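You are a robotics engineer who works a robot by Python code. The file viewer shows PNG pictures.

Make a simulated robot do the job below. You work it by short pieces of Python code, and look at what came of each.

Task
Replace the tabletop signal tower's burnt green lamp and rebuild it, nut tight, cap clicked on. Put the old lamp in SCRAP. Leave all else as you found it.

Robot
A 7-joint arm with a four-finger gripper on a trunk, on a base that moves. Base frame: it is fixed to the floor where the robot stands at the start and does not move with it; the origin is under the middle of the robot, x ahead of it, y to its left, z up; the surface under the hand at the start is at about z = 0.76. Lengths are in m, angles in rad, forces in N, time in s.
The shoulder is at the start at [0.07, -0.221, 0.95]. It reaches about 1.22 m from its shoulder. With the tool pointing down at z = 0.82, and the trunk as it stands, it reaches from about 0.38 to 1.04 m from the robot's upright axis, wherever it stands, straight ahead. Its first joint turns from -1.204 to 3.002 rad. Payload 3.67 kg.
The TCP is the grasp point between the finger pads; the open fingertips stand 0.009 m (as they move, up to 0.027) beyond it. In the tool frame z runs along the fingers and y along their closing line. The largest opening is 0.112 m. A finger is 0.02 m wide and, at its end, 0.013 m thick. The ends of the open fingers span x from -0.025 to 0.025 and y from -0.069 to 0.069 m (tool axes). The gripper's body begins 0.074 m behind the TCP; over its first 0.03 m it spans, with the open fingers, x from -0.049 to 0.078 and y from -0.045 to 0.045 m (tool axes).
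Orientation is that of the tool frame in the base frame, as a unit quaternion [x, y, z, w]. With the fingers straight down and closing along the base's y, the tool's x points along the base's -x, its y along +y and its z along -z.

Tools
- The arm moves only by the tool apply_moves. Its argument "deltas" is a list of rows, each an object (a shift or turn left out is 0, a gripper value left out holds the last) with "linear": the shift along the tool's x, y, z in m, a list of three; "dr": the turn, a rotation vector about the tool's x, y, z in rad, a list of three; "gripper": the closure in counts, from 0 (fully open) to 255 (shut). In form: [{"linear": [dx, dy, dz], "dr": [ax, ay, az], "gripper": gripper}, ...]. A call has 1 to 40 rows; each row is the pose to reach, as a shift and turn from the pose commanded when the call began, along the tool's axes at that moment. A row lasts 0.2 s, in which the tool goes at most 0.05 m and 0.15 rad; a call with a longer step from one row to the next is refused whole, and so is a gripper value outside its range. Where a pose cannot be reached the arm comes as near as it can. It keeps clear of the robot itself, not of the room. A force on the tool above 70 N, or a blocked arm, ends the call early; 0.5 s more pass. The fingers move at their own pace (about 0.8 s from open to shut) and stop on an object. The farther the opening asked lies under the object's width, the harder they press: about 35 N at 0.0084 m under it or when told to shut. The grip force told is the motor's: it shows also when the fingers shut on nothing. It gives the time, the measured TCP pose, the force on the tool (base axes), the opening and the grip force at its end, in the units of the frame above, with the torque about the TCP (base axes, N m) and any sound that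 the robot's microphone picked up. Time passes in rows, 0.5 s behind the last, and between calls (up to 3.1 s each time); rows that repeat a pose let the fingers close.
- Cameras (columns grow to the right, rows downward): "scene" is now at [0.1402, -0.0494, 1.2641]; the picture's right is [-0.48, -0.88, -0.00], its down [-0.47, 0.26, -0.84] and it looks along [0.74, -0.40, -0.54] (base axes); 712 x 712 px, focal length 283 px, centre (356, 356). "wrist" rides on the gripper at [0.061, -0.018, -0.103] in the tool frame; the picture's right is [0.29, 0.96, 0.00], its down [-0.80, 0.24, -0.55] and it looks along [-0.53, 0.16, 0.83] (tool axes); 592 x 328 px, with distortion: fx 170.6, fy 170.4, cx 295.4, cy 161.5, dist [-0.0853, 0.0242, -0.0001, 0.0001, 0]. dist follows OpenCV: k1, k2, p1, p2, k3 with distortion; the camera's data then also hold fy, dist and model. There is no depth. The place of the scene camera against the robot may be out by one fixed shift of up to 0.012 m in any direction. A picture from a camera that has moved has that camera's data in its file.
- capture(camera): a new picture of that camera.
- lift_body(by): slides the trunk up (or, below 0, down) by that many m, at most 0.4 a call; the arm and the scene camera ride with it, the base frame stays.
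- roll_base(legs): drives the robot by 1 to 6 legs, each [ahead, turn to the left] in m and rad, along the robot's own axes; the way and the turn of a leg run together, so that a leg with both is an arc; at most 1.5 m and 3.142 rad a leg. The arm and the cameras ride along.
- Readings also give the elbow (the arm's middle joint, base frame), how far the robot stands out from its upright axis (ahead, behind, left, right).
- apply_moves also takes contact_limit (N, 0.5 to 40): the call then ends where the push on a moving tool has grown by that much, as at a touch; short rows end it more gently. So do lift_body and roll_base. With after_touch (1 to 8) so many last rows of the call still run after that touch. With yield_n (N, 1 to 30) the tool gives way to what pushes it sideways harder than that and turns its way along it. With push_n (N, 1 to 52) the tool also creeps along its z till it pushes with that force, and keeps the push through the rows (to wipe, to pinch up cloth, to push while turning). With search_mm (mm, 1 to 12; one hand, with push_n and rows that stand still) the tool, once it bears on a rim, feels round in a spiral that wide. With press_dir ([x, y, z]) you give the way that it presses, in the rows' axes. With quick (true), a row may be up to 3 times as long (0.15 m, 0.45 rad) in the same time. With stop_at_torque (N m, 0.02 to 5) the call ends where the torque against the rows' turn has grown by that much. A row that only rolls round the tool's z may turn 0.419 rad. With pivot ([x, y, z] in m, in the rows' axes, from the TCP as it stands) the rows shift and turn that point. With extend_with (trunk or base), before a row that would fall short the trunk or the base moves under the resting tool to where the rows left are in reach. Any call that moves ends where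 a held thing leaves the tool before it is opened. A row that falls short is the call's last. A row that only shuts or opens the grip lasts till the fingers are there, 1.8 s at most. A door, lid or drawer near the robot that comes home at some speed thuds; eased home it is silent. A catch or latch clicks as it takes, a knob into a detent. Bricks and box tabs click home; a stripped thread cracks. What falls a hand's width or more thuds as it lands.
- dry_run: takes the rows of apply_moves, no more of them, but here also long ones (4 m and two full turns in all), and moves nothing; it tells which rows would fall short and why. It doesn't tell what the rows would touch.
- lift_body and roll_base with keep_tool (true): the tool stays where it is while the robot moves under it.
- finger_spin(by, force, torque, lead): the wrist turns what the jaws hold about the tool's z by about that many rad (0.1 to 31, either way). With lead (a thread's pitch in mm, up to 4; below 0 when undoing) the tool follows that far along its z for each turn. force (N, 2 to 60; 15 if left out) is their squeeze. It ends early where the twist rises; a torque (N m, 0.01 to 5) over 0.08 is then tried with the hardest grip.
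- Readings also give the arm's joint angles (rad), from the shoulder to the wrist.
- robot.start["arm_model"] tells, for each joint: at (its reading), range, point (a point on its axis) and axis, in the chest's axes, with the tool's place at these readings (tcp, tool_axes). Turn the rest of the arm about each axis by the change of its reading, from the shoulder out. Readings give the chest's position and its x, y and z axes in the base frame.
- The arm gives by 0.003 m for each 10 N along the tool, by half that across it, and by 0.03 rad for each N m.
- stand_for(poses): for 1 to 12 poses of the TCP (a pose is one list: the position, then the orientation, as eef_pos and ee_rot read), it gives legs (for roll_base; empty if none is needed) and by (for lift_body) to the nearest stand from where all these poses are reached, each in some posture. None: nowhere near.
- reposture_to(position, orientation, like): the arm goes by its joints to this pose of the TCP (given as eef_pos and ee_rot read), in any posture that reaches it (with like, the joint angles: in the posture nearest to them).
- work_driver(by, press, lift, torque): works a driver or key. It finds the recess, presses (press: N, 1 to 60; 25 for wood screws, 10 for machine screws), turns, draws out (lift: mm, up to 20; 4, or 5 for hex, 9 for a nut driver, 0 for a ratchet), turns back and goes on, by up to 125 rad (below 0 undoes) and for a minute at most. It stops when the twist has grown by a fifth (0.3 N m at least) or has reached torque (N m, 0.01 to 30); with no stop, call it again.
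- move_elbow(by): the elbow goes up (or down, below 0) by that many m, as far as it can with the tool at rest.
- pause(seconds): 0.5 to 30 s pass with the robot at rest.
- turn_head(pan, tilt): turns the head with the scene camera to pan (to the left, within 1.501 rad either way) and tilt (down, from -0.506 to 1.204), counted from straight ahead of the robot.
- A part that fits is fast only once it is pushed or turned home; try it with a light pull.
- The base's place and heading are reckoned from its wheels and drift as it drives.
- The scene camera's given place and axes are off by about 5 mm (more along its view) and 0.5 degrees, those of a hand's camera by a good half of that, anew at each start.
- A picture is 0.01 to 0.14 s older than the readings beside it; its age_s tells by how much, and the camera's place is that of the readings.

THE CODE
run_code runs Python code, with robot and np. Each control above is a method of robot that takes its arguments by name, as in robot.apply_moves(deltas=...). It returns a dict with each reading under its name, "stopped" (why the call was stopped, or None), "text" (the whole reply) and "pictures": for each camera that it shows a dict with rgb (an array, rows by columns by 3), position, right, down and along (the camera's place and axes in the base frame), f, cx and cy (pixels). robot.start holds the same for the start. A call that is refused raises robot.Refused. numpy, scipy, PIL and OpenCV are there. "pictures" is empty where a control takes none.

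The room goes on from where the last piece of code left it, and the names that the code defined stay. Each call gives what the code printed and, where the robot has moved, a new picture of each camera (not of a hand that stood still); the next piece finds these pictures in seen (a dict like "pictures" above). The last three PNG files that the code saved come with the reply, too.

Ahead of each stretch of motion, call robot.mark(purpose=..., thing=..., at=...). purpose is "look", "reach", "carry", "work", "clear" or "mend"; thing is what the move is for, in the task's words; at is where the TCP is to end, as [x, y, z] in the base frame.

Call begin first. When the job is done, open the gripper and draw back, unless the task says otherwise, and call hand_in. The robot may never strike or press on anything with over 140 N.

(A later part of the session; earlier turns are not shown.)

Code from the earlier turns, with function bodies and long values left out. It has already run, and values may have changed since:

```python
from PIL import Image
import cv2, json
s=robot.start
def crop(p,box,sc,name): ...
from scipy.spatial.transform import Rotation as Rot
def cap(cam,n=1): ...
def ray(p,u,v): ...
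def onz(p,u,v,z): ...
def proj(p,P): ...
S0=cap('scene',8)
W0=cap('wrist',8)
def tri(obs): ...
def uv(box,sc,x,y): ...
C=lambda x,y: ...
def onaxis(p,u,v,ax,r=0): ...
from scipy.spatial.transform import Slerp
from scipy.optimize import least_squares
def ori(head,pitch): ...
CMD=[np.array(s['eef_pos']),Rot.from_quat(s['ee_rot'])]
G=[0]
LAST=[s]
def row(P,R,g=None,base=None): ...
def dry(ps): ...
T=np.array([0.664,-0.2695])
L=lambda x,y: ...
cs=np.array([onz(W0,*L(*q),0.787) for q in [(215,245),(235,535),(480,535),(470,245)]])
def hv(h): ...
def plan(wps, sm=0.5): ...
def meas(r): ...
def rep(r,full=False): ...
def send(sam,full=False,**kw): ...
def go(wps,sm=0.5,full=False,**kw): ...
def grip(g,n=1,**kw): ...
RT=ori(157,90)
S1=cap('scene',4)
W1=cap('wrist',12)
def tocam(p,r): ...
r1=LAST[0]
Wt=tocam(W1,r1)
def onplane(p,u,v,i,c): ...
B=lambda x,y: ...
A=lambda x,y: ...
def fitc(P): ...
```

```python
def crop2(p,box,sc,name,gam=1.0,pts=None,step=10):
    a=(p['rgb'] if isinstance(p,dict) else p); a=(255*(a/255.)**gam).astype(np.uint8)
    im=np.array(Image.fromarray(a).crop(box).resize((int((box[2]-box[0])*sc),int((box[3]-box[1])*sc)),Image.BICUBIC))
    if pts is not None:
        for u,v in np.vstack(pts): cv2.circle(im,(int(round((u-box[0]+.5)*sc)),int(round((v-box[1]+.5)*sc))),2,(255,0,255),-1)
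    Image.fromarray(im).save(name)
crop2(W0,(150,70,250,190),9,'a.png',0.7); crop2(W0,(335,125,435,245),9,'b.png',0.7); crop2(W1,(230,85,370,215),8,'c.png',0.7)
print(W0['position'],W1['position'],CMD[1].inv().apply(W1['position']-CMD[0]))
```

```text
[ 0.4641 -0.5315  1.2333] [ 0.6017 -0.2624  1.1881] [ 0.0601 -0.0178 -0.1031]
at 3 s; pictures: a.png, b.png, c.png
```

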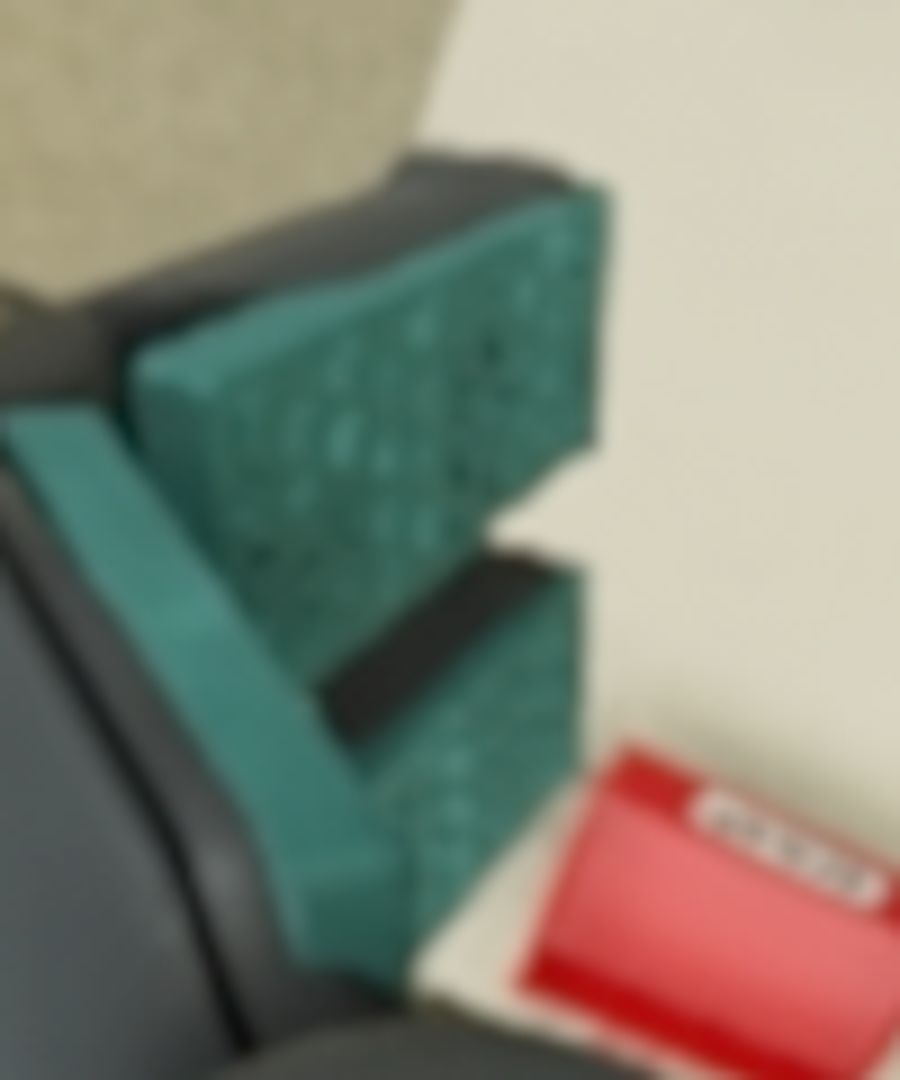

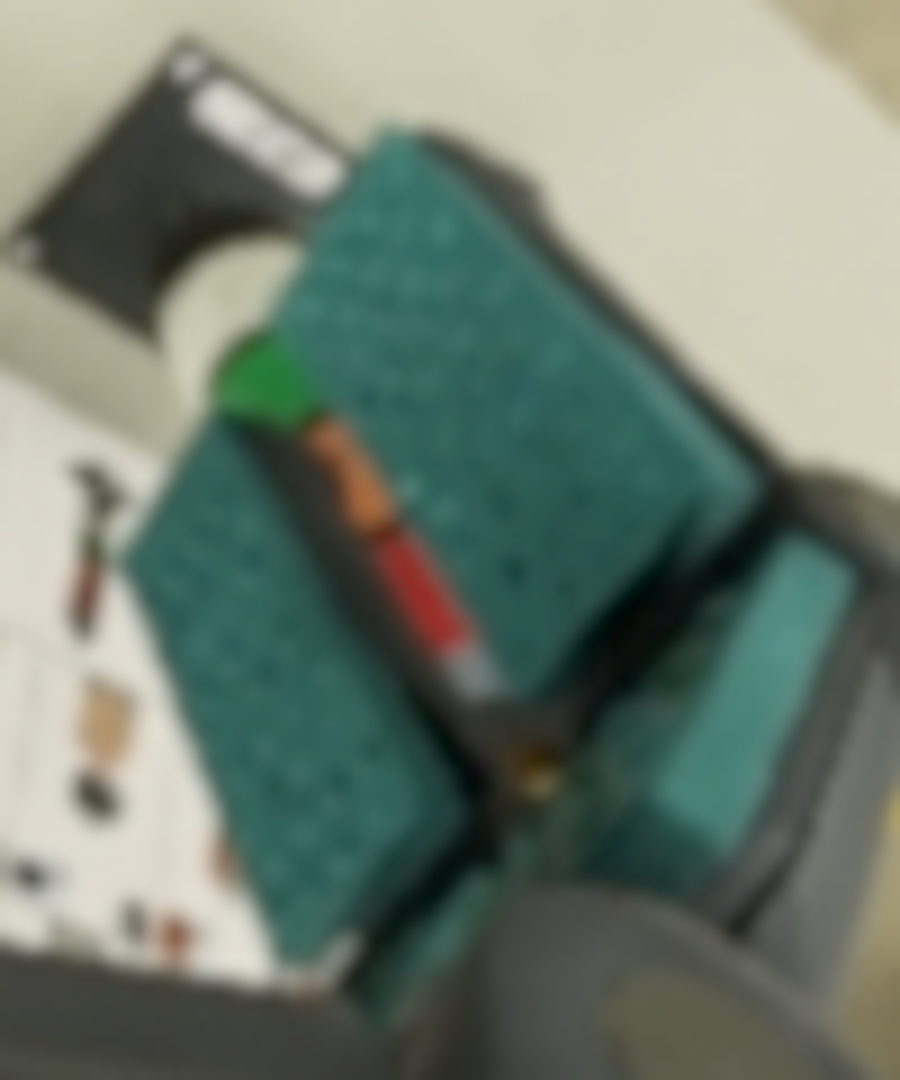

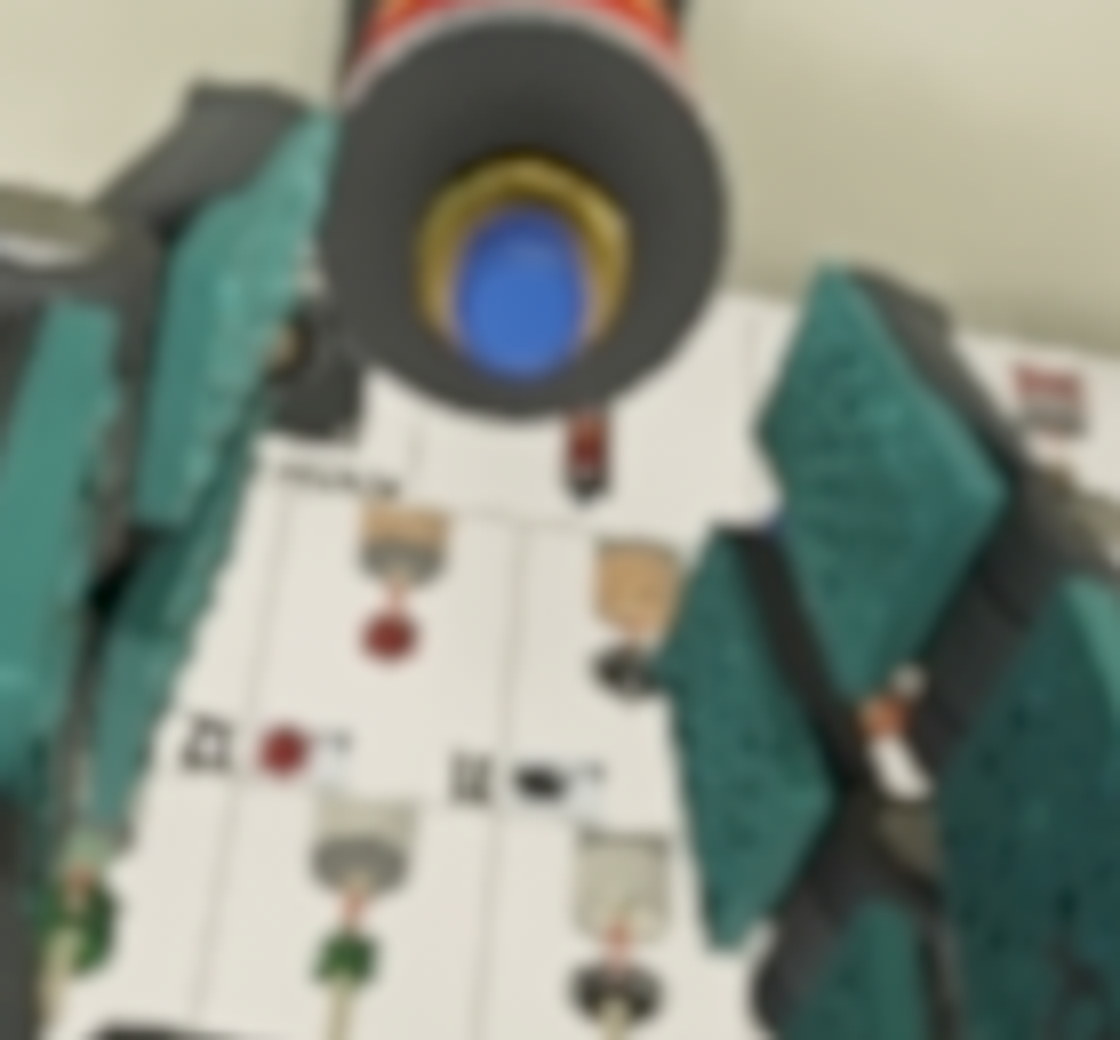

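```python
a_=lambda x,y: uv((150,70),9,x,y); b_=lambda x,y: uv((335,125),9,x,y); c_=lambda x,y: uv((230,85),8,x,y)
OBS=[(0,-1,0,a_(612,187)),(0,-1,1,a_(596,445)),(0,-1,2,a_(588,570)),(0,-1,3,a_(579,768)),
     (0,1,0,b_(385,122)),(0,1,1,b_(270,322)),(0,1,2,b_(215,412)),(0,1,3,b_(122,560)),
     (1,1,0,c_(820,262)),(1,1,1,c_(753,435)),(1,1,2,c_(712,526)),(1,1,3,c_(655,665)),(1,-1,0,c_(340,112))]
CAMP=np.array([0.0606,-0.018,-0.103]); CAMR=Rot.from_matrix(np.c_[Wt['right'],Wt['down'],Wt['along']])
Wt0=tocam(W0,s); CAMR=Rot.concatenate([CAMR,Rot.from_matrix(np.c_[Wt0['right'],Wt0['down'],Wt0['along']])]).mean()
def mk(dp,dr):
    q={k:W0[k] for k in('f','fy','cx','cy','dist')}; M=(Rot.from_rotvec(dr)*CAMR).as_matrix()
    q.update(position=CAMP+dp,right=M[:,0],down=M[:,1],along=M[:,2]); return q
def res(x):
    q=mk(x[:3],x[3:6]); xs=[x[6],x[7],-x[7],-x[6]]; out=[]
    for k,sg,i,o in OBS: out+=list((proj(q,[xs[i],sg*([.056,.02345][k]+x[10]),x[8+k]])[0]-o)/0.4)
    return np.r_[out,x[:3]/.003,x[3:6]/.005,(x[6]-.025)/.0005,(x[7]-.005)/.0005,(x[8]-.009)/.0007,(x[9]-.025)/.002,x[10]/.0004]
f=least_squares(res,np.r_[np.zeros(6),.025,.005,.009,.025,0],x_scale=.001); print(f.x,f.fun.round(1)); print(np.sqrt(np.diag(np.linalg.inv(f.jac.T@f.jac))))
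WC=mk(f.x[:3],f.x[3:6])
def toolpose(p):
    R=Rot.from_matrix(np.c_[p['right'],p['down'],p['along']])*CAMR.inv(); return p['position']-R.apply(CAMP),R
def fix(p):
    P,R=toolpose(p); q=dict(p); q['position']=P+R.apply(WC['position'])
    for k in('right','down','along'): q[k]=R.apply(WC[k])
    return q
print(toolpose(W0)[0],toolpose(W1)[0])
F1=fix(W1)
for z in (1.003,1.006,1.009):
    print(z,fitc([onz(F1,*B(*q),z) for q in [(600,160),(690,195),(740,260),(750,315),(725,395),(670,447),(595,466),(520,450),(470,220),(520,180)]]))
print('captop',tri([(S1,*A(372,612)),(F1,*B(594,388))]))
P,R=toolpose(W1)
tips=[P+R.apply([x,y,f.x[9]]) for x in(.025,.005,-.005,-.025) for y in(-.02345,.02345)]
crop2(S1,(295,270,365,330),14,'a.png',pts=[proj(S1,tips)])
```

```text
[-0.003   0.0023  0.0022  0.0008  0.0013 -0.0029  0.0245  0.0053  0.0089
  0.0251  0.0003] [ 0.1  0.3  0.   0.   0.4 -0.2  0.3  0.2  1.4  0.4  0.7 -1.7 -0.3 -0.5
 -1.2  1.1  1.3  0.3 -1.1  0.5  0.1 -1.  -1.2 -0.4 -0.9  0.8 -1.   0.8
  0.7  0.2  0.3 -0.6 -1.   0.6 -0.2  0.   0.6]
[0.0006 0.0006 0.0009 0.004  0.0044 0.0022 0.0002 0.0001 0.0006 0.0008
 0.0002]
[ 0.5247 -0.5132  1.1304] [ 0.6646 -0.2697  1.0852]
1.003 (array([ 0.6638, -0.2693,  0.0284]), np.float64(0.00025490589930888055))
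1.006 (array([ 0.6629, -0.2692,  0.0279]), np.float64(0.00025072584555744376))
1.009 (array([ 0.6619, -0.2691,  0.0275]), np.float64(0.0002465457917538161))
captop (array([ 0.6649, -0.2684,  1.0322]), [array([0.33, 0.03]), array([0.69, 0.26])])
at 3 s; pictures: a.png
```

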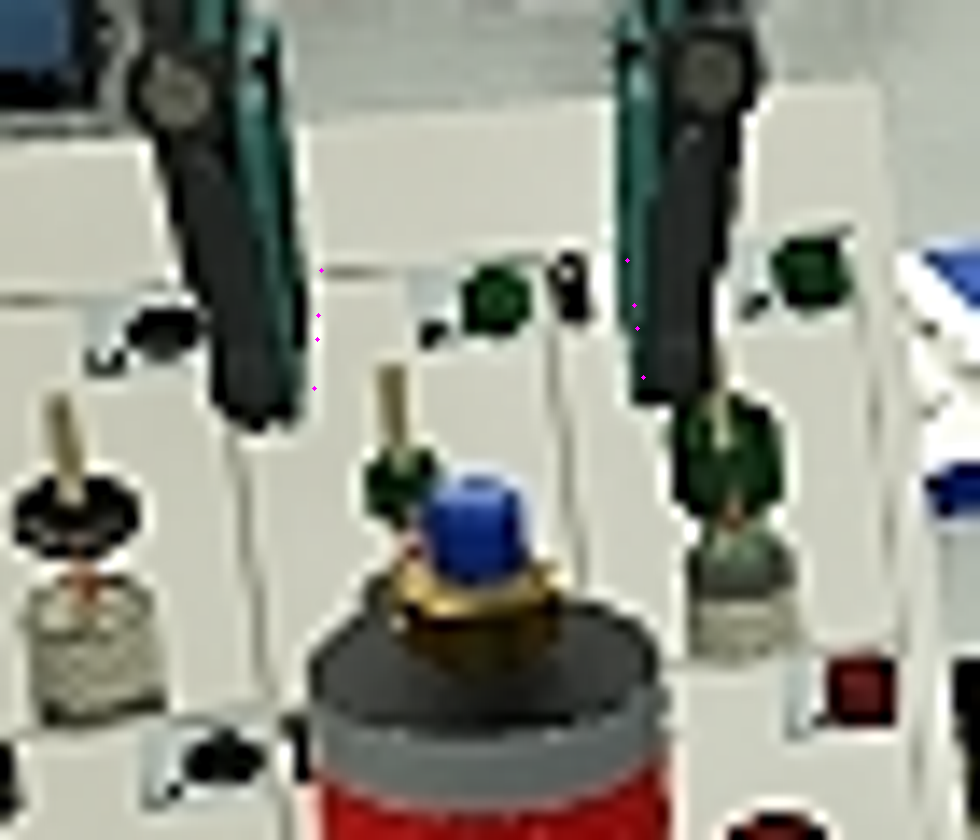

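```python
crop2(W1,(266,44,330,84),16,'a.png'); crop2(S0,(425,215,520,280),11,'b.png',0.7,pts=[proj(S0,[toolpose(W0)[0]+toolpose(W0)[1].apply([x,y,.009]) for x in(.025,.005,-.005,-.025) for y in(-.056,.056)])]); crop2(W1,(66,0,120,40),16,'c.png')
print({k:S1[k] for k in ('position','right','down','along')})
```

```text
{'position': array([ 0.1401, -0.0491,  1.2644]), 'right': array([-0.4779, -0.8784, -0.0001]), 'down': array([-0.4717,  0.2567, -0.8436]), 'along': array([ 0.741 , -0.4031, -0.537 ])}
at 3 s; pictures: a.png, b.png, c.png
```

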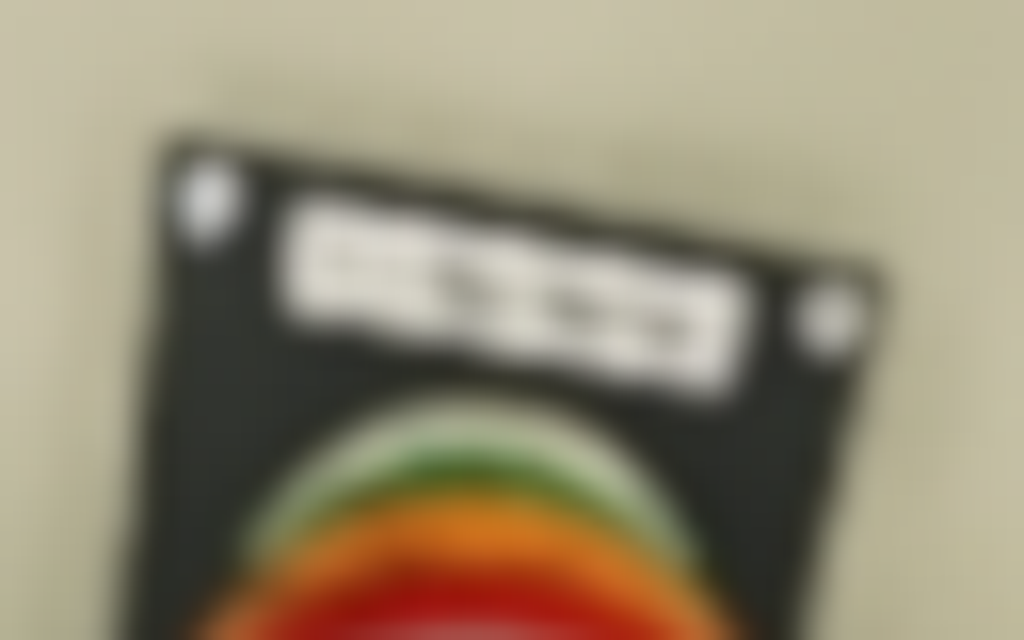

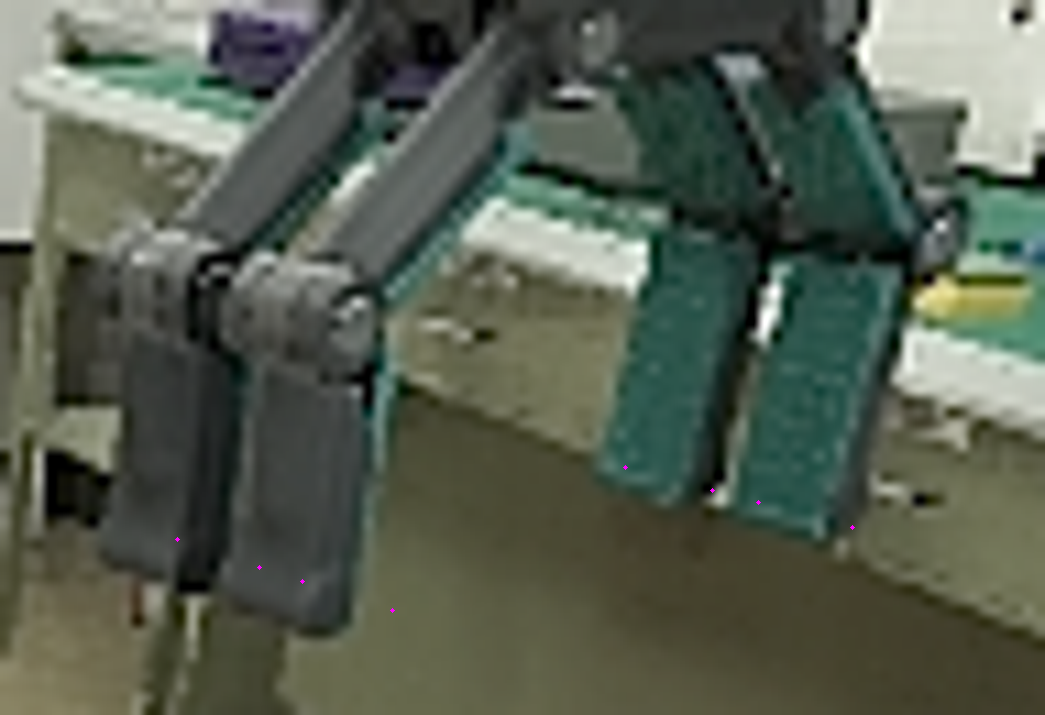

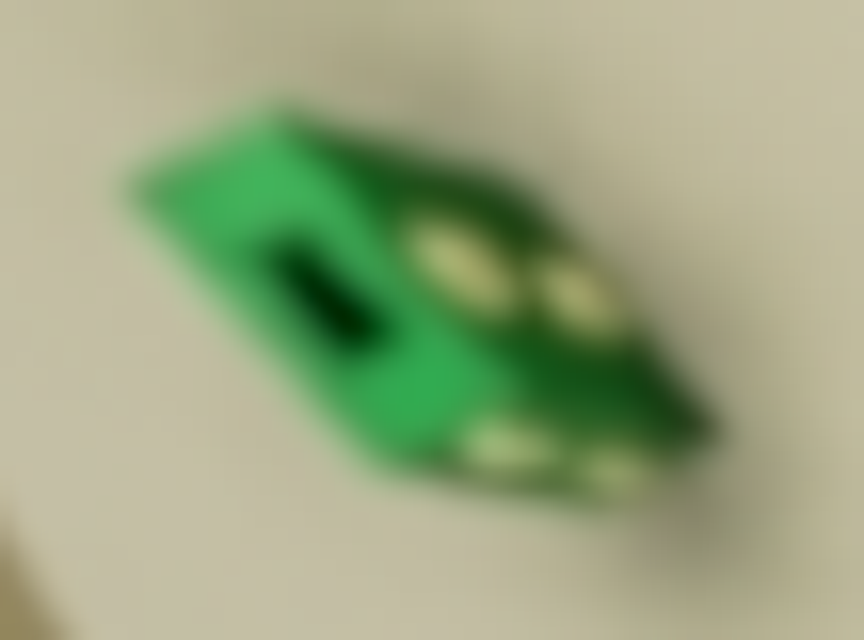

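```python
A0=lambda x,y: uv((300,295),9,x,y); B0=lambda x,y: uv((200,30),5,x,y)
def sfix(p,dp,dr):
    q=dict(p); q['position']=p['position']+dp
    for k in('right','down','along'): q[k]=Rot.from_rotvec(dr).apply(p[k])
    return q
def wfix(p,wc):
    P,R=toolpose(p); q=dict(p); q['position']=P+R.apply(wc['position'])
    for k in('right','down','along'): q[k]=R.apply(wc[k])
    return q
def tp(p,v): P,R=toolpose(p); return P+R.apply(v)
lidpts=[B(*q) for q in [(600,160),(690,195),(740,260),(750,315),(725,395),(670,447),(595,466),(520,450),(470,220),(520,180)]]
def res2(x):
    out=list(res(x[:11])); wc=mk(x[:3],x[3:6]); w0,w1=wfix(W0,wc),wfix(W1,wc); s0,s1=sfix(S0,x[11:14],x[14:17]),sfix(S1,x[11:14],x[14:17])
    ax=x[17:19]; zs,hs,yaw,zc,zl,rl=x[19:25]; lamp=x[25:28]
    def o(p,X,u,sg=.5): out.extend((proj(p,X)[0]-u)/sg)
    Rz=Rot.from_rotvec([0,0,yaw]); sc=[np.r_[ax,zs]+Rz.apply([a*hs,b*hs,0]) for a,b in[(-1,-1),(1,-1),(1,1),(-1,1)]]
    for X,q in zip(sc,[(489,1031),(428,843),(152,884),(184,1082)]): o(s0,X,A0(*q))
    o(w0,sc[0],B0(778,514)); o(w0,sc[1],B0(688,612)); o(w1,sc[0],uv((266,44),16,208,200)); o(w1,sc[3],uv((266,44),16,831,319))
    o(s0,lamp,uv((468,372),24,415,297)); o(w0,lamp,uv((226,38),24,347,390)); o(w1,lamp,uv((66,0),16,325,297),1)
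    o(s1,np.r_[ax,zc],A(372,608),.7); o(w1,np.r_[ax,zc],B(594,388),1)
    for v,q in [([-.0245,-.056,.009],(595,478)),([-.0053,-.056,.009],(685,504)),([.0053,-.056,.009],(728,516)),([.0245,-.056,.009],(825,541))]: o(s0,tp(W0,v),uv((425,215),11,*q),.7)
    for v,q in [([.0245,.0237,x[9]],(300,420)),([.0245,-.0237,x[9]],(632,403))]: o(s1,tp(W1,v),uv((295,270),14,*q),.7)
    for u in lidpts: out.append((np.linalg.norm(onz(w1,*u,zl)[:2]-ax)-rl)/.0005)
    th=np.linspace(0,6.283,400); E=proj(s1,np.c_[ax[0]+rl*np.cos(th),ax[1]+rl*np.sin(th),0*th+zl])
    for q in [(308,675),(668,665),(490,735),(400,727),(580,720),(600,603),(350,628)]: out.append(np.min(np.linalg.norm(E-uv((295,270),14,*q),axis=1))/.5)
    return np.r_[out,x[11:14]/.007,x[14:17]/.009]
f2=least_squares(res2,np.r_[f.x,np.zeros(6),.663,-.269,.768,.043,-.27,1.035,1.008,.0275,.505,-.649,.787],x_scale=.001)
print(f2.x); print(np.sqrt(np.diag(np.linalg.inv(f2.jac.T@f2.jac)))); print(f2.fun.round(1))
X=f2.x; WC=mk(X[:3],X[3:6]); SF=lambda p: sfix(p,X[11:14],X[14:17]); ax=np.r_[X[17:19],0]
for n,q,r_ in [('captop',(259,92),0),('capbot',(260,150),.008),('nut top front',(262,175),.014),('nutbot',(262,205),.014),('lidtop f',(270,250),.0275),('lidbot',(272,297),.0275),('redbot',(278,432),.0275),('or top',(280,453),.0275),('or bot',(288,583),.0275),('gr top',(290,602),.0275),('gr bot',(298,722),.0275),('wh top',(299,742),.0275),('wh bot',(305,850),.0275),('base bot',(310,925),.0275)]:
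    print(n,onaxis(SF(S0),*A0(*q),ax,r_).round(4))
```

```text
[-0.0029  0.002   0.0018 -0.0009  0.0015 -0.0039  0.0245  0.0053  0.0087
  0.0252  0.0004 -0.0044 -0.0011  0.0061  0.0059 -0.0005 -0.0007  0.6617
 -0.269   0.7678  0.0427 -0.2748  1.0383  1.01    0.0274  0.5054 -0.6484
  0.7863]
[0.0004 0.0003 0.0008 0.002  0.0024 0.0016 0.0002 0.0001 0.0006 0.0007
 0.0002 0.0028 0.0026 0.003  0.003  0.0047 0.005  0.0005 0.0003 0.0021
 0.0004 0.0091 0.0016 0.0011 0.0002 0.0012 0.0014 0.0019]
[ 0.2  0.4  0.1  0.   0.4 -0.1  0.3  0.3  1.3  0.5  0.6 -1.7 -0.4 -0.5
 -1.3  1.1  1.4  0.3 -1.   0.4  0.2 -1.2 -1.1 -0.7 -1.   0.6 -1.   0.7
  0.6 -0.2  0.3 -0.8 -0.9  0.6 -0.4  0.1  1.  -0.3  0.2  0.1  0.4  0.2
  0.4  0.5 -0.2  1.1 -0.9 -0.   1.6 -0.   0.   0.2 -0.1 -0.8  0.3 -0.1
 -0.2 -0.5  0.2  0.4 -0.4 -0.3 -0.6  0.8  0.2 -0.1 -0.3  0.4 -0.2 -0.6
 -0.3  0.2 -0.8 -0.1 -0.4  0.5 -0.1  0.3  0.2 -0.3 -0.2 -0.4  0.3 -0.1
 -0.3  0.4  0.8  0.4  0.6  0.4  0.1  0.7 -0.6 -0.2  0.9  0.7 -0.1 -0.1]
captop [ 0.6618 -0.2686  1.0376]
capbot [ 0.6547 -0.2649  1.0263]
nut top front [ 0.6491 -0.2627  1.0226]
nutbot [ 0.6493 -0.2623  1.0149]
lidtop f [ 0.6363 -0.2583  1.0096]
lidbot [ 0.6364 -0.2581  0.9974]
redbot [ 0.6366 -0.2576  0.9607]
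or top [ 0.6366 -0.2577  0.9548]
or bot [ 0.6366 -0.2577  0.9167]
gr top [ 0.6365 -0.2579  0.911 ]
gr bot [ 0.6364 -0.258   0.8731]
wh top [ 0.6365 -0.2579  0.8666]
wh bot [ 0.6365 -0.2578  0.8301]
base bot [ 0.6365 -0.2578  0.8035]
at 3 s; pictures: none, as the robot has not moved
```

```python
T=np.array([0.6617,-0.269])
LOG=[]
def look(n=10):
    S=cap('scene',3); W=cap('wrist',n); P,R=toolpose(W); LOG.append((S,W,CMD[0].copy(),CMD[1],LAST[0]))
    print('#',len(LOG)-1,'tool by cam',P,' -cmd mm',((P-CMD[0])*1000).round(2),'mrad',((R*CMD[1].inv()).as_rotvec()*1000).round(1))
    return SF(S),fix(W)
def circ(c,z,r,n=40):
    th=np.linspace(0,2*np.pi,n,endpoint=False); return np.c_[c[0]+r*np.cos(th),c[1]+r*np.sin(th),0*th+z]
def around(p,X,hw,hh,sc,name,gam=.8,pts=None):
    u,v=proj(p,X)[0].round().astype(int); box=(u-hw,v-hh,u+hw,v+hh)
    crop2(p,box,sc,name,gam,None if pts is None else [proj(p,q) for q in pts]); print(name,'box',[int(b) for b in box],'sc',sc); return lambda x,y: uv(box,sc,x,y)
CMD[0]=toolpose(W1)[0].copy()
r=go([([*T,1.0525],RT,180,0.05)],sm=.4)
S,W=look()
A=around(S,[*T,1.03],25,25,18,'a.png'); B=around(W,[*T,1.03],50,50,10,'b.png',pts=[circ(T,1.038,.008),circ(T,1.010,.0274)])
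```

```text
t 4.4 pos [0.6608, -0.2694, 1.0523] F [-0.1, -0.5, 0.2] M [-0.03, 0.05, 0.01] gap 0.033 gf 0.2 q [2.875, -0.253, -0.326, 1.808, 0.347, -1.175, 0.0] chest [-0.0001, 0.0008, 0.9492]
{"joints allow a turn about the tool's z of": [0.0, -4.189]}
  meas-cmd mm [-0.9 -0.4 -0.2] mrad [ 2.  -0.4 -1.2]
# 0 tool by cam [ 0.6607 -0.2688  1.0532]  -cmd mm [-0.95  0.16  0.75] mrad [ 2.1  0.6 -0.6]
a.png box [304, 283, 354, 333] sc 18
b.png box [243, 89, 343, 189] sc 10
at 4 s; pictures: scene, wrist, a.png, b.png
```

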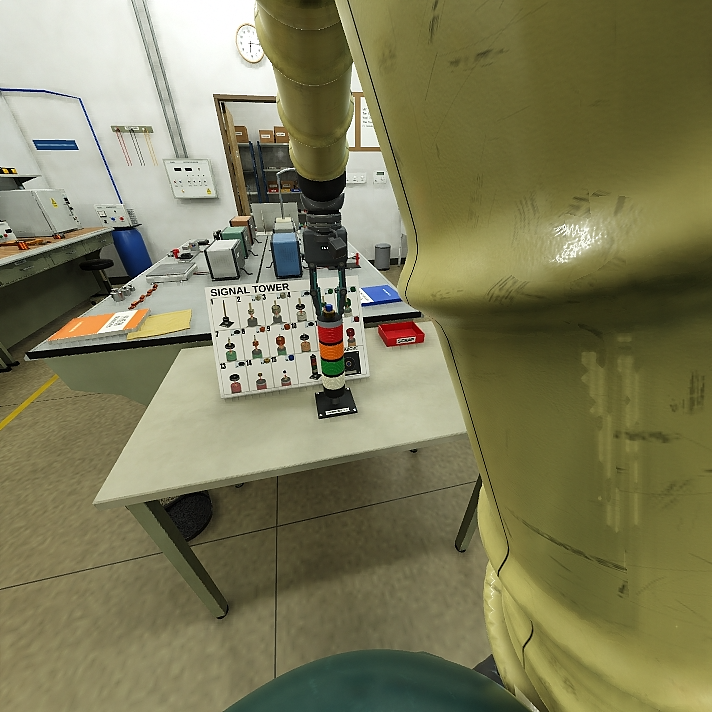

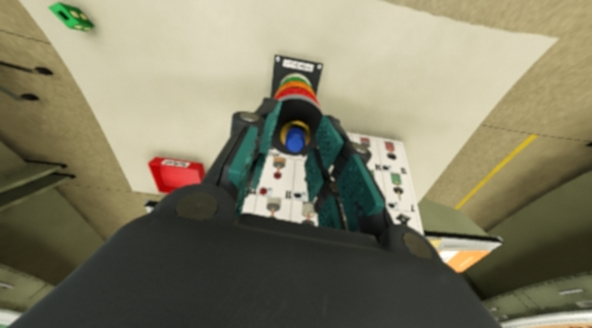

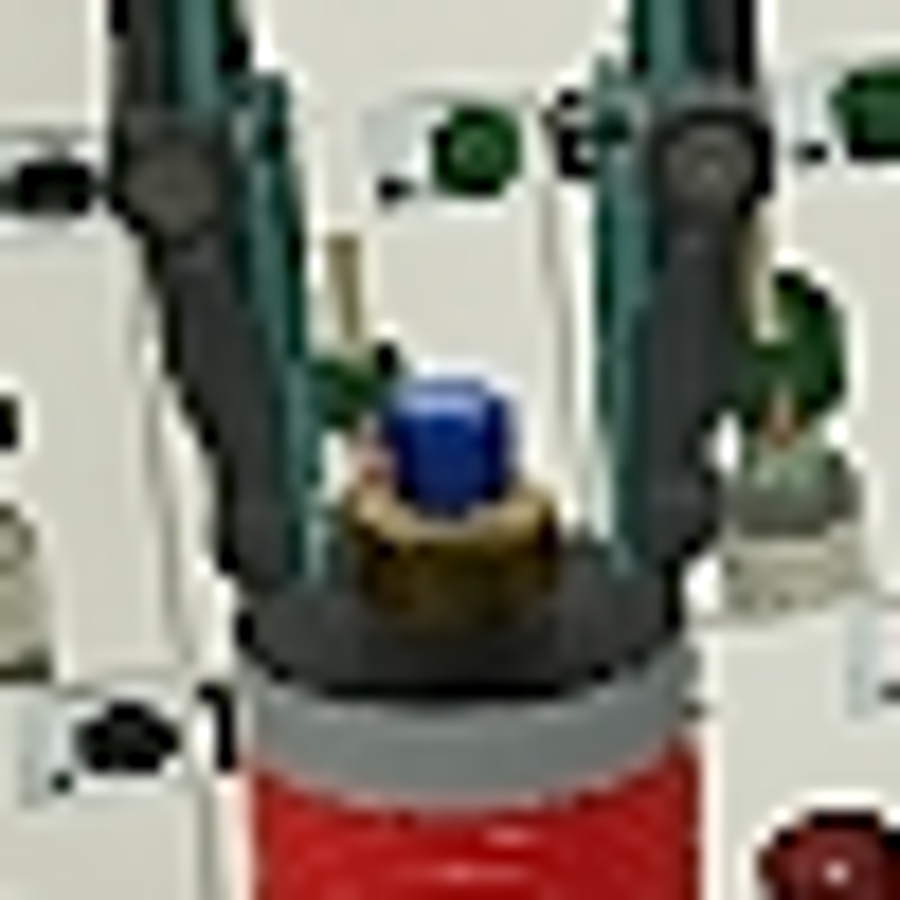

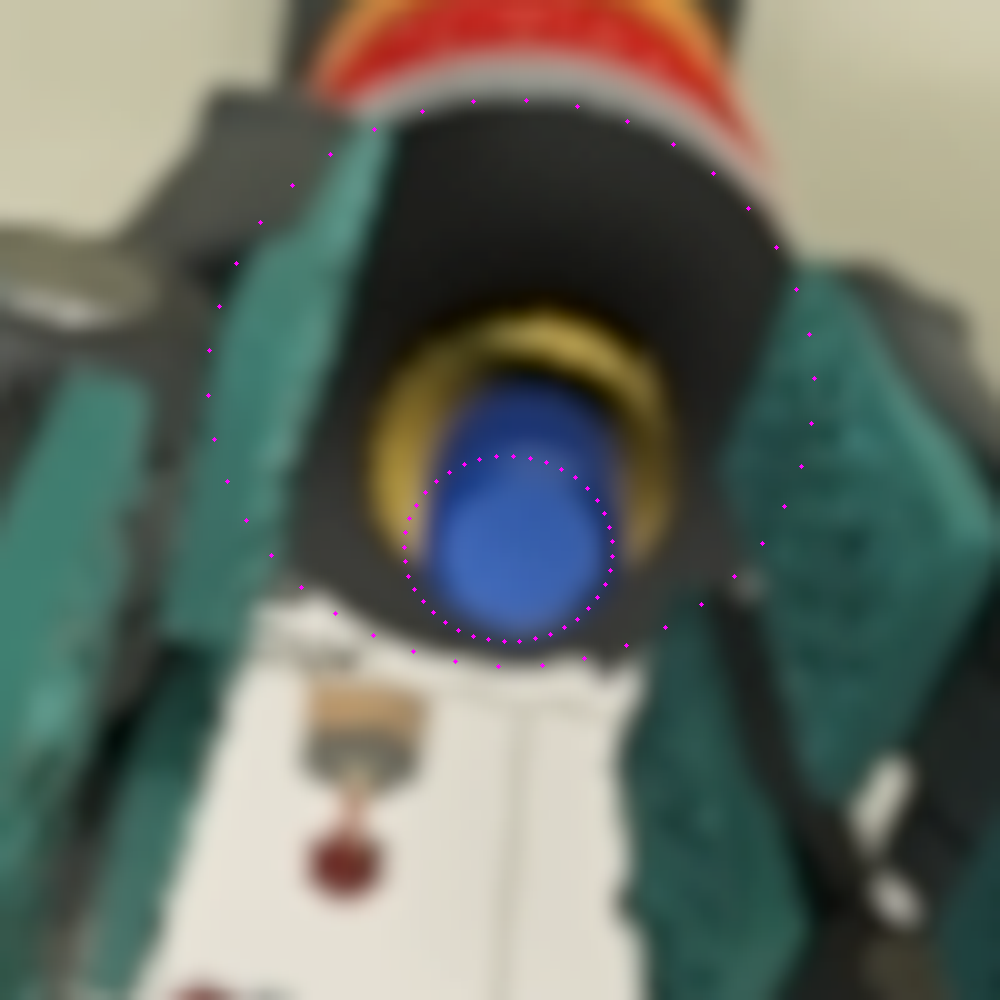

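```python
for rr in (r1,LAST[0]):
    p=rr['pictures']['wrist']; print(rr['eef_pos'],toolpose(p)[0],tocam(p,rr)['position'],tocam(p,rr)['along'])
for i in range(3): print(toolpose(robot.capture(camera='wrist')['pictures']['wrist'])[0])
print(toolpose(seen['wrist'])[0])
AM=s['arm_model']
def fk(q,r=None,all=False):
    R=Rot.identity(); t=np.zeros(3); pts=[]
    for i in range(7):
        p=np.array(AM['point'][i]); a=np.array(AM['axis'][i]); Ri=Rot.from_rotvec(a/np.linalg.norm(a)*(q[i]-AM['at'][i]))
        pts.append(R.apply(p)+t); t=t+R.apply(p-Ri.apply(p)); R=R*Ri
    P=R.apply(AM['tcp'])+t; R=R*Rot.from_matrix(np.array(AM['tool_axes']).T)
    r=r or LAST[0]; Rc=Rot.from_matrix(np.array(r['chest axes']).T); c=np.array(r['chest position'])
    return (c+Rc.apply(P),Rc*R)+((c+Rc.apply(pts),) if all else ())
for rr in (s,r1,LAST[0]): print('fk',fk(rr['joint angles'],rr)[0])
for z in (.015,.016,.017): print(onplane(WC,*B(522,545),2,z))
```

```text
Traceback (most recent call last):
  File "code13", line 3, in <module>
    p=rr['pictures']['wrist']; print(rr['eef_pos'],toolpose(p)[0],tocam(p,rr)['position'],tocam(p,rr)['along'])
      ~~~~~~~~~~~~~~^^^^^^^^^
KeyError: 'wrist'
at 4 s; pictures: none, as the robot has not moved
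```

```python
for i in range(3): print(toolpose(robot.capture(camera='wrist')['pictures']['wrist'])[0])
print(toolpose(seen['wrist'])[0])
AM=s['arm_model']
def fk(q,r=None,all=False):
    R=Rot.identity(); t=np.zeros(3); pts=[]
    for i in range(7):
        p=np.array(AM['point'][i]); a=np.array(AM['axis'][i]); Ri=Rot.from_rotvec(a/np.linalg.norm(a)*(q[i]-AM['at'][i]))
        pts.append(R.apply(p)+t); t=t+R.apply(p-Ri.apply(p)); R=R*Ri
    P=R.apply(AM['tcp'])+t; R=R*Rot.from_matrix(np.array(AM['tool_axes']).T)
    r=r or LAST[0]; Rc=Rot.from_matrix(np.array(r['chest axes']).T); c=np.array(r['chest position'])
    return (c+Rc.apply(P),Rc*R)+((c+Rc.apply(pts),) if all else ())
for rr in (s,r1,LAST[0]): print('fk',fk(rr['joint angles'],rr)[0],rr['eef_pos'])
for z in (.015,.016,.017): print(onplane(WC,*B(522,545),2,z))
```

```text
[ 0.6607 -0.2688  1.0532]
[ 0.6607 -0.2688  1.0532]
[ 0.6607 -0.2688  1.0532]
[ 0.6607 -0.2688  1.0532]
fk [ 0.5238 -0.5121  1.1306] [0.5235, -0.5134, 1.1295]
fk [ 0.6642 -0.2685  1.0852] [0.6648, -0.2691, 1.0863]
fk [ 0.661  -0.2679  1.0531] [0.6608, -0.2694, 1.0523]
[-0.     0.001  0.015]
[-0.0005  0.0012  0.016 ]
[-0.001   0.0013  0.017 ]
at 4 s; pictures: none, as the robot has not moved
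```

```python
P=CMD[0]+RT.apply([0,.001,0.0005])
r=send([(P,RT,205),(P,RT,230),(P,RT,245),(P,RT,245),(P,RT,245),(P,RT,245)],full=True)
S,W=look()
A=around(S,[*T,1.03],25,25,18,'a.png'); B=around(W,[*T,1.03],50,50,10,'b.png')
```

```text
t: 5.9
eef_pos: [0.6624, -0.2682, 1.0524]
ee_rot: [0.2, 0.98, 0.001, -0.001]
force: [0.0, 0.1, -0.2]
mean force: [-0.08, 0.51, 0.54]
torque: [-0.01, 0.02, 0.0]
finger_gap: 0.0117
finger_force: 29.9
joint angles: [2.873, -0.255, -0.325, 1.808, 0.349, -1.173, 0.002]
elbow: [0.2392, -0.1021, 1.4303]
joints allow a turn about the tool's z of: [0.0, -4.189]
trunk travel left (down, up): [-0.398, 0.442]
robot x, y, heading: [0.0028, 0.0014, 0.001]
stands out: [0.724, 0.28, 0.3, 0.328]
chest position: [-0.0002, 0.0006, 0.9492]
chest axes: [[1.0, 0.0, -0.0001], [0.0, 1.0, 0.0002], [0.0001, -0.0002, 1.0]]
head pan, tilt: [-0.497, 0.567]
  meas-cmd mm [ 0.31 -0.12  0.4 ] mrad [ 2.4  1.6 -1.2]
# 1 tool by cam [ 0.6612 -0.2688  1.0513]  -cmd mm [-0.84 -0.71 -0.69] mrad [ 1.3 -0.3 -0.3]
a.png box [304, 283, 354, 333] sc 18
b.png box [243, 90, 343, 190] sc 10
at 6 s; pictures: scene, wrist, a.png, b.png
```

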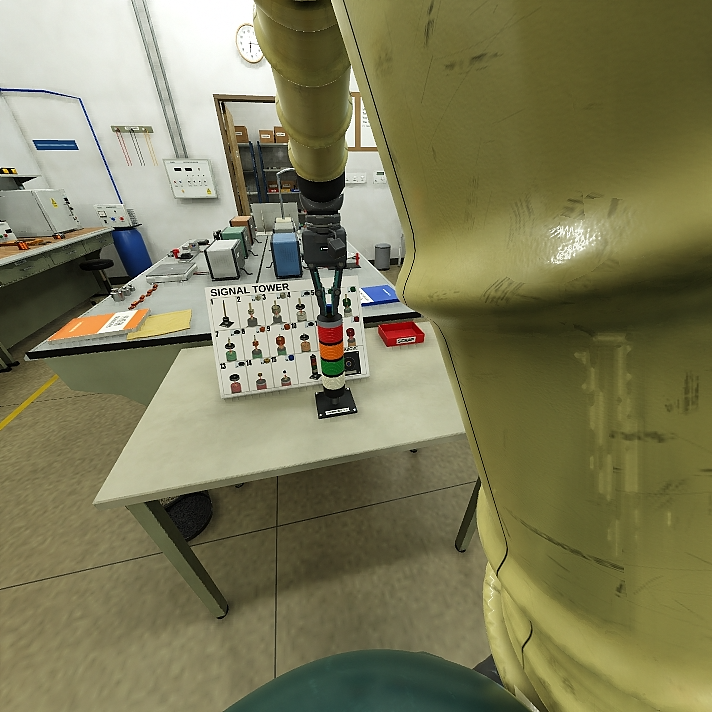

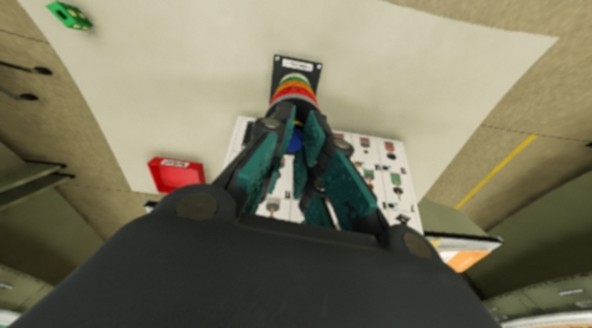

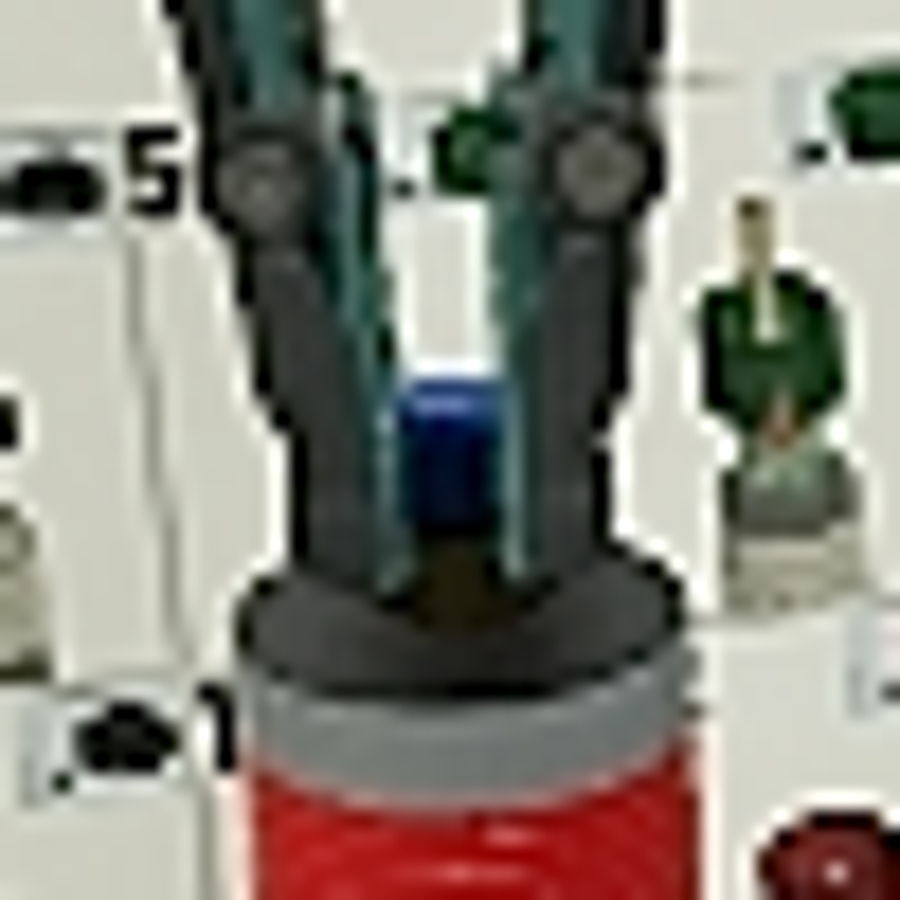

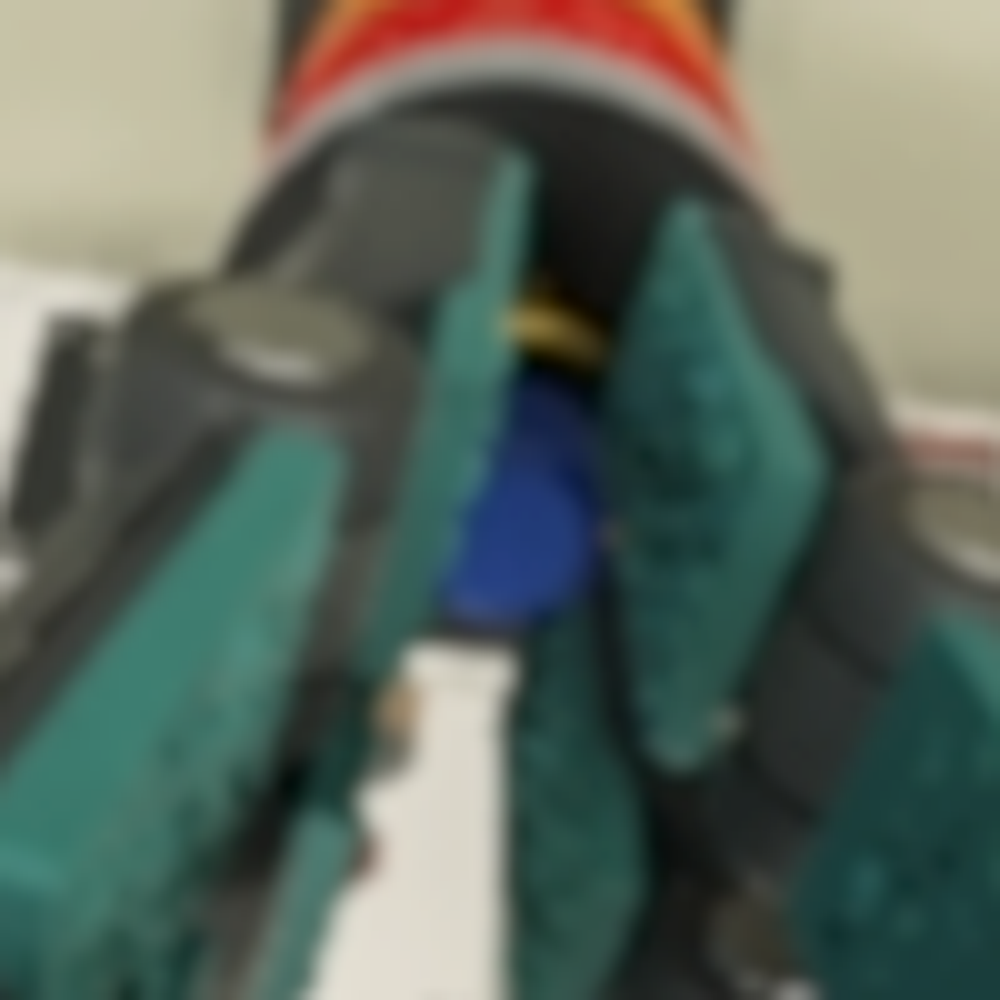

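```python
PCAP=CMD[0].copy(); T=PCAP[:2].copy(); print(PCAP)
Z=np.array([0,0,1.])
robot.mark(purpose='work',thing='cap',at=(PCAP+.03*Z).tolist())
r=send([(PCAP+d*Z,RT,250) for d in (.001,.003,.005,.007,.010,.014,.019,.024,.03)],contact_limit=40,full=True)
S,W=look()
A=around(S,[*T,1.04],25,25,18,'a.png'); B=around(W,[*T,1.04],50,50,10,'b.png')
```

```text
[ 0.6621 -0.2681  1.052 ]
t: 8.1
eef_pos: [0.6618, -0.268, 1.082]
ee_rot: [0.2, 0.98, 0.001, 0.0]
force: [0.1, -0.5, 0.5]
torque: [0.0, 0.02, 0.0]
finger_gap: 0.0117
finger_force: 29.7
joint angles: [2.894, -0.251, -0.332, 1.768, 0.335, -1.229, 0.012]
elbow: [0.2313, -0.1054, 1.4348]
joints allow a turn about the tool's z of: [0.0, -4.189]
trunk travel left (down, up): [-0.398, 0.442]
robot x, y, heading: [0.0028, 0.0014, 0.001]
stands out: [0.721, 0.28, 0.3, 0.327]
chest position: [-0.0002, 0.0006, 0.9492]
chest axes: [[1.0, 0.0, -0.0001], [0.0, 1.0, 0.0002], [0.0001, -0.0002, 1.0]]
head pan, tilt: [-0.497, 0.567]
heard: pop
  meas-cmd mm [-0.29  0.08  0.  ] mrad [ 2.  -0.4 -1.2]
# 2 tool by cam [ 0.6614 -0.2685  1.0813]  -cmd mm [-0.7  -0.39 -0.73] mrad [2.  0.3 0.5]
a.png box [303, 279, 353, 329] sc 18
b.png box [244, 80, 344, 180] sc 10
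at 8 s; pictures: scene, wrist, a.png, b.png
```

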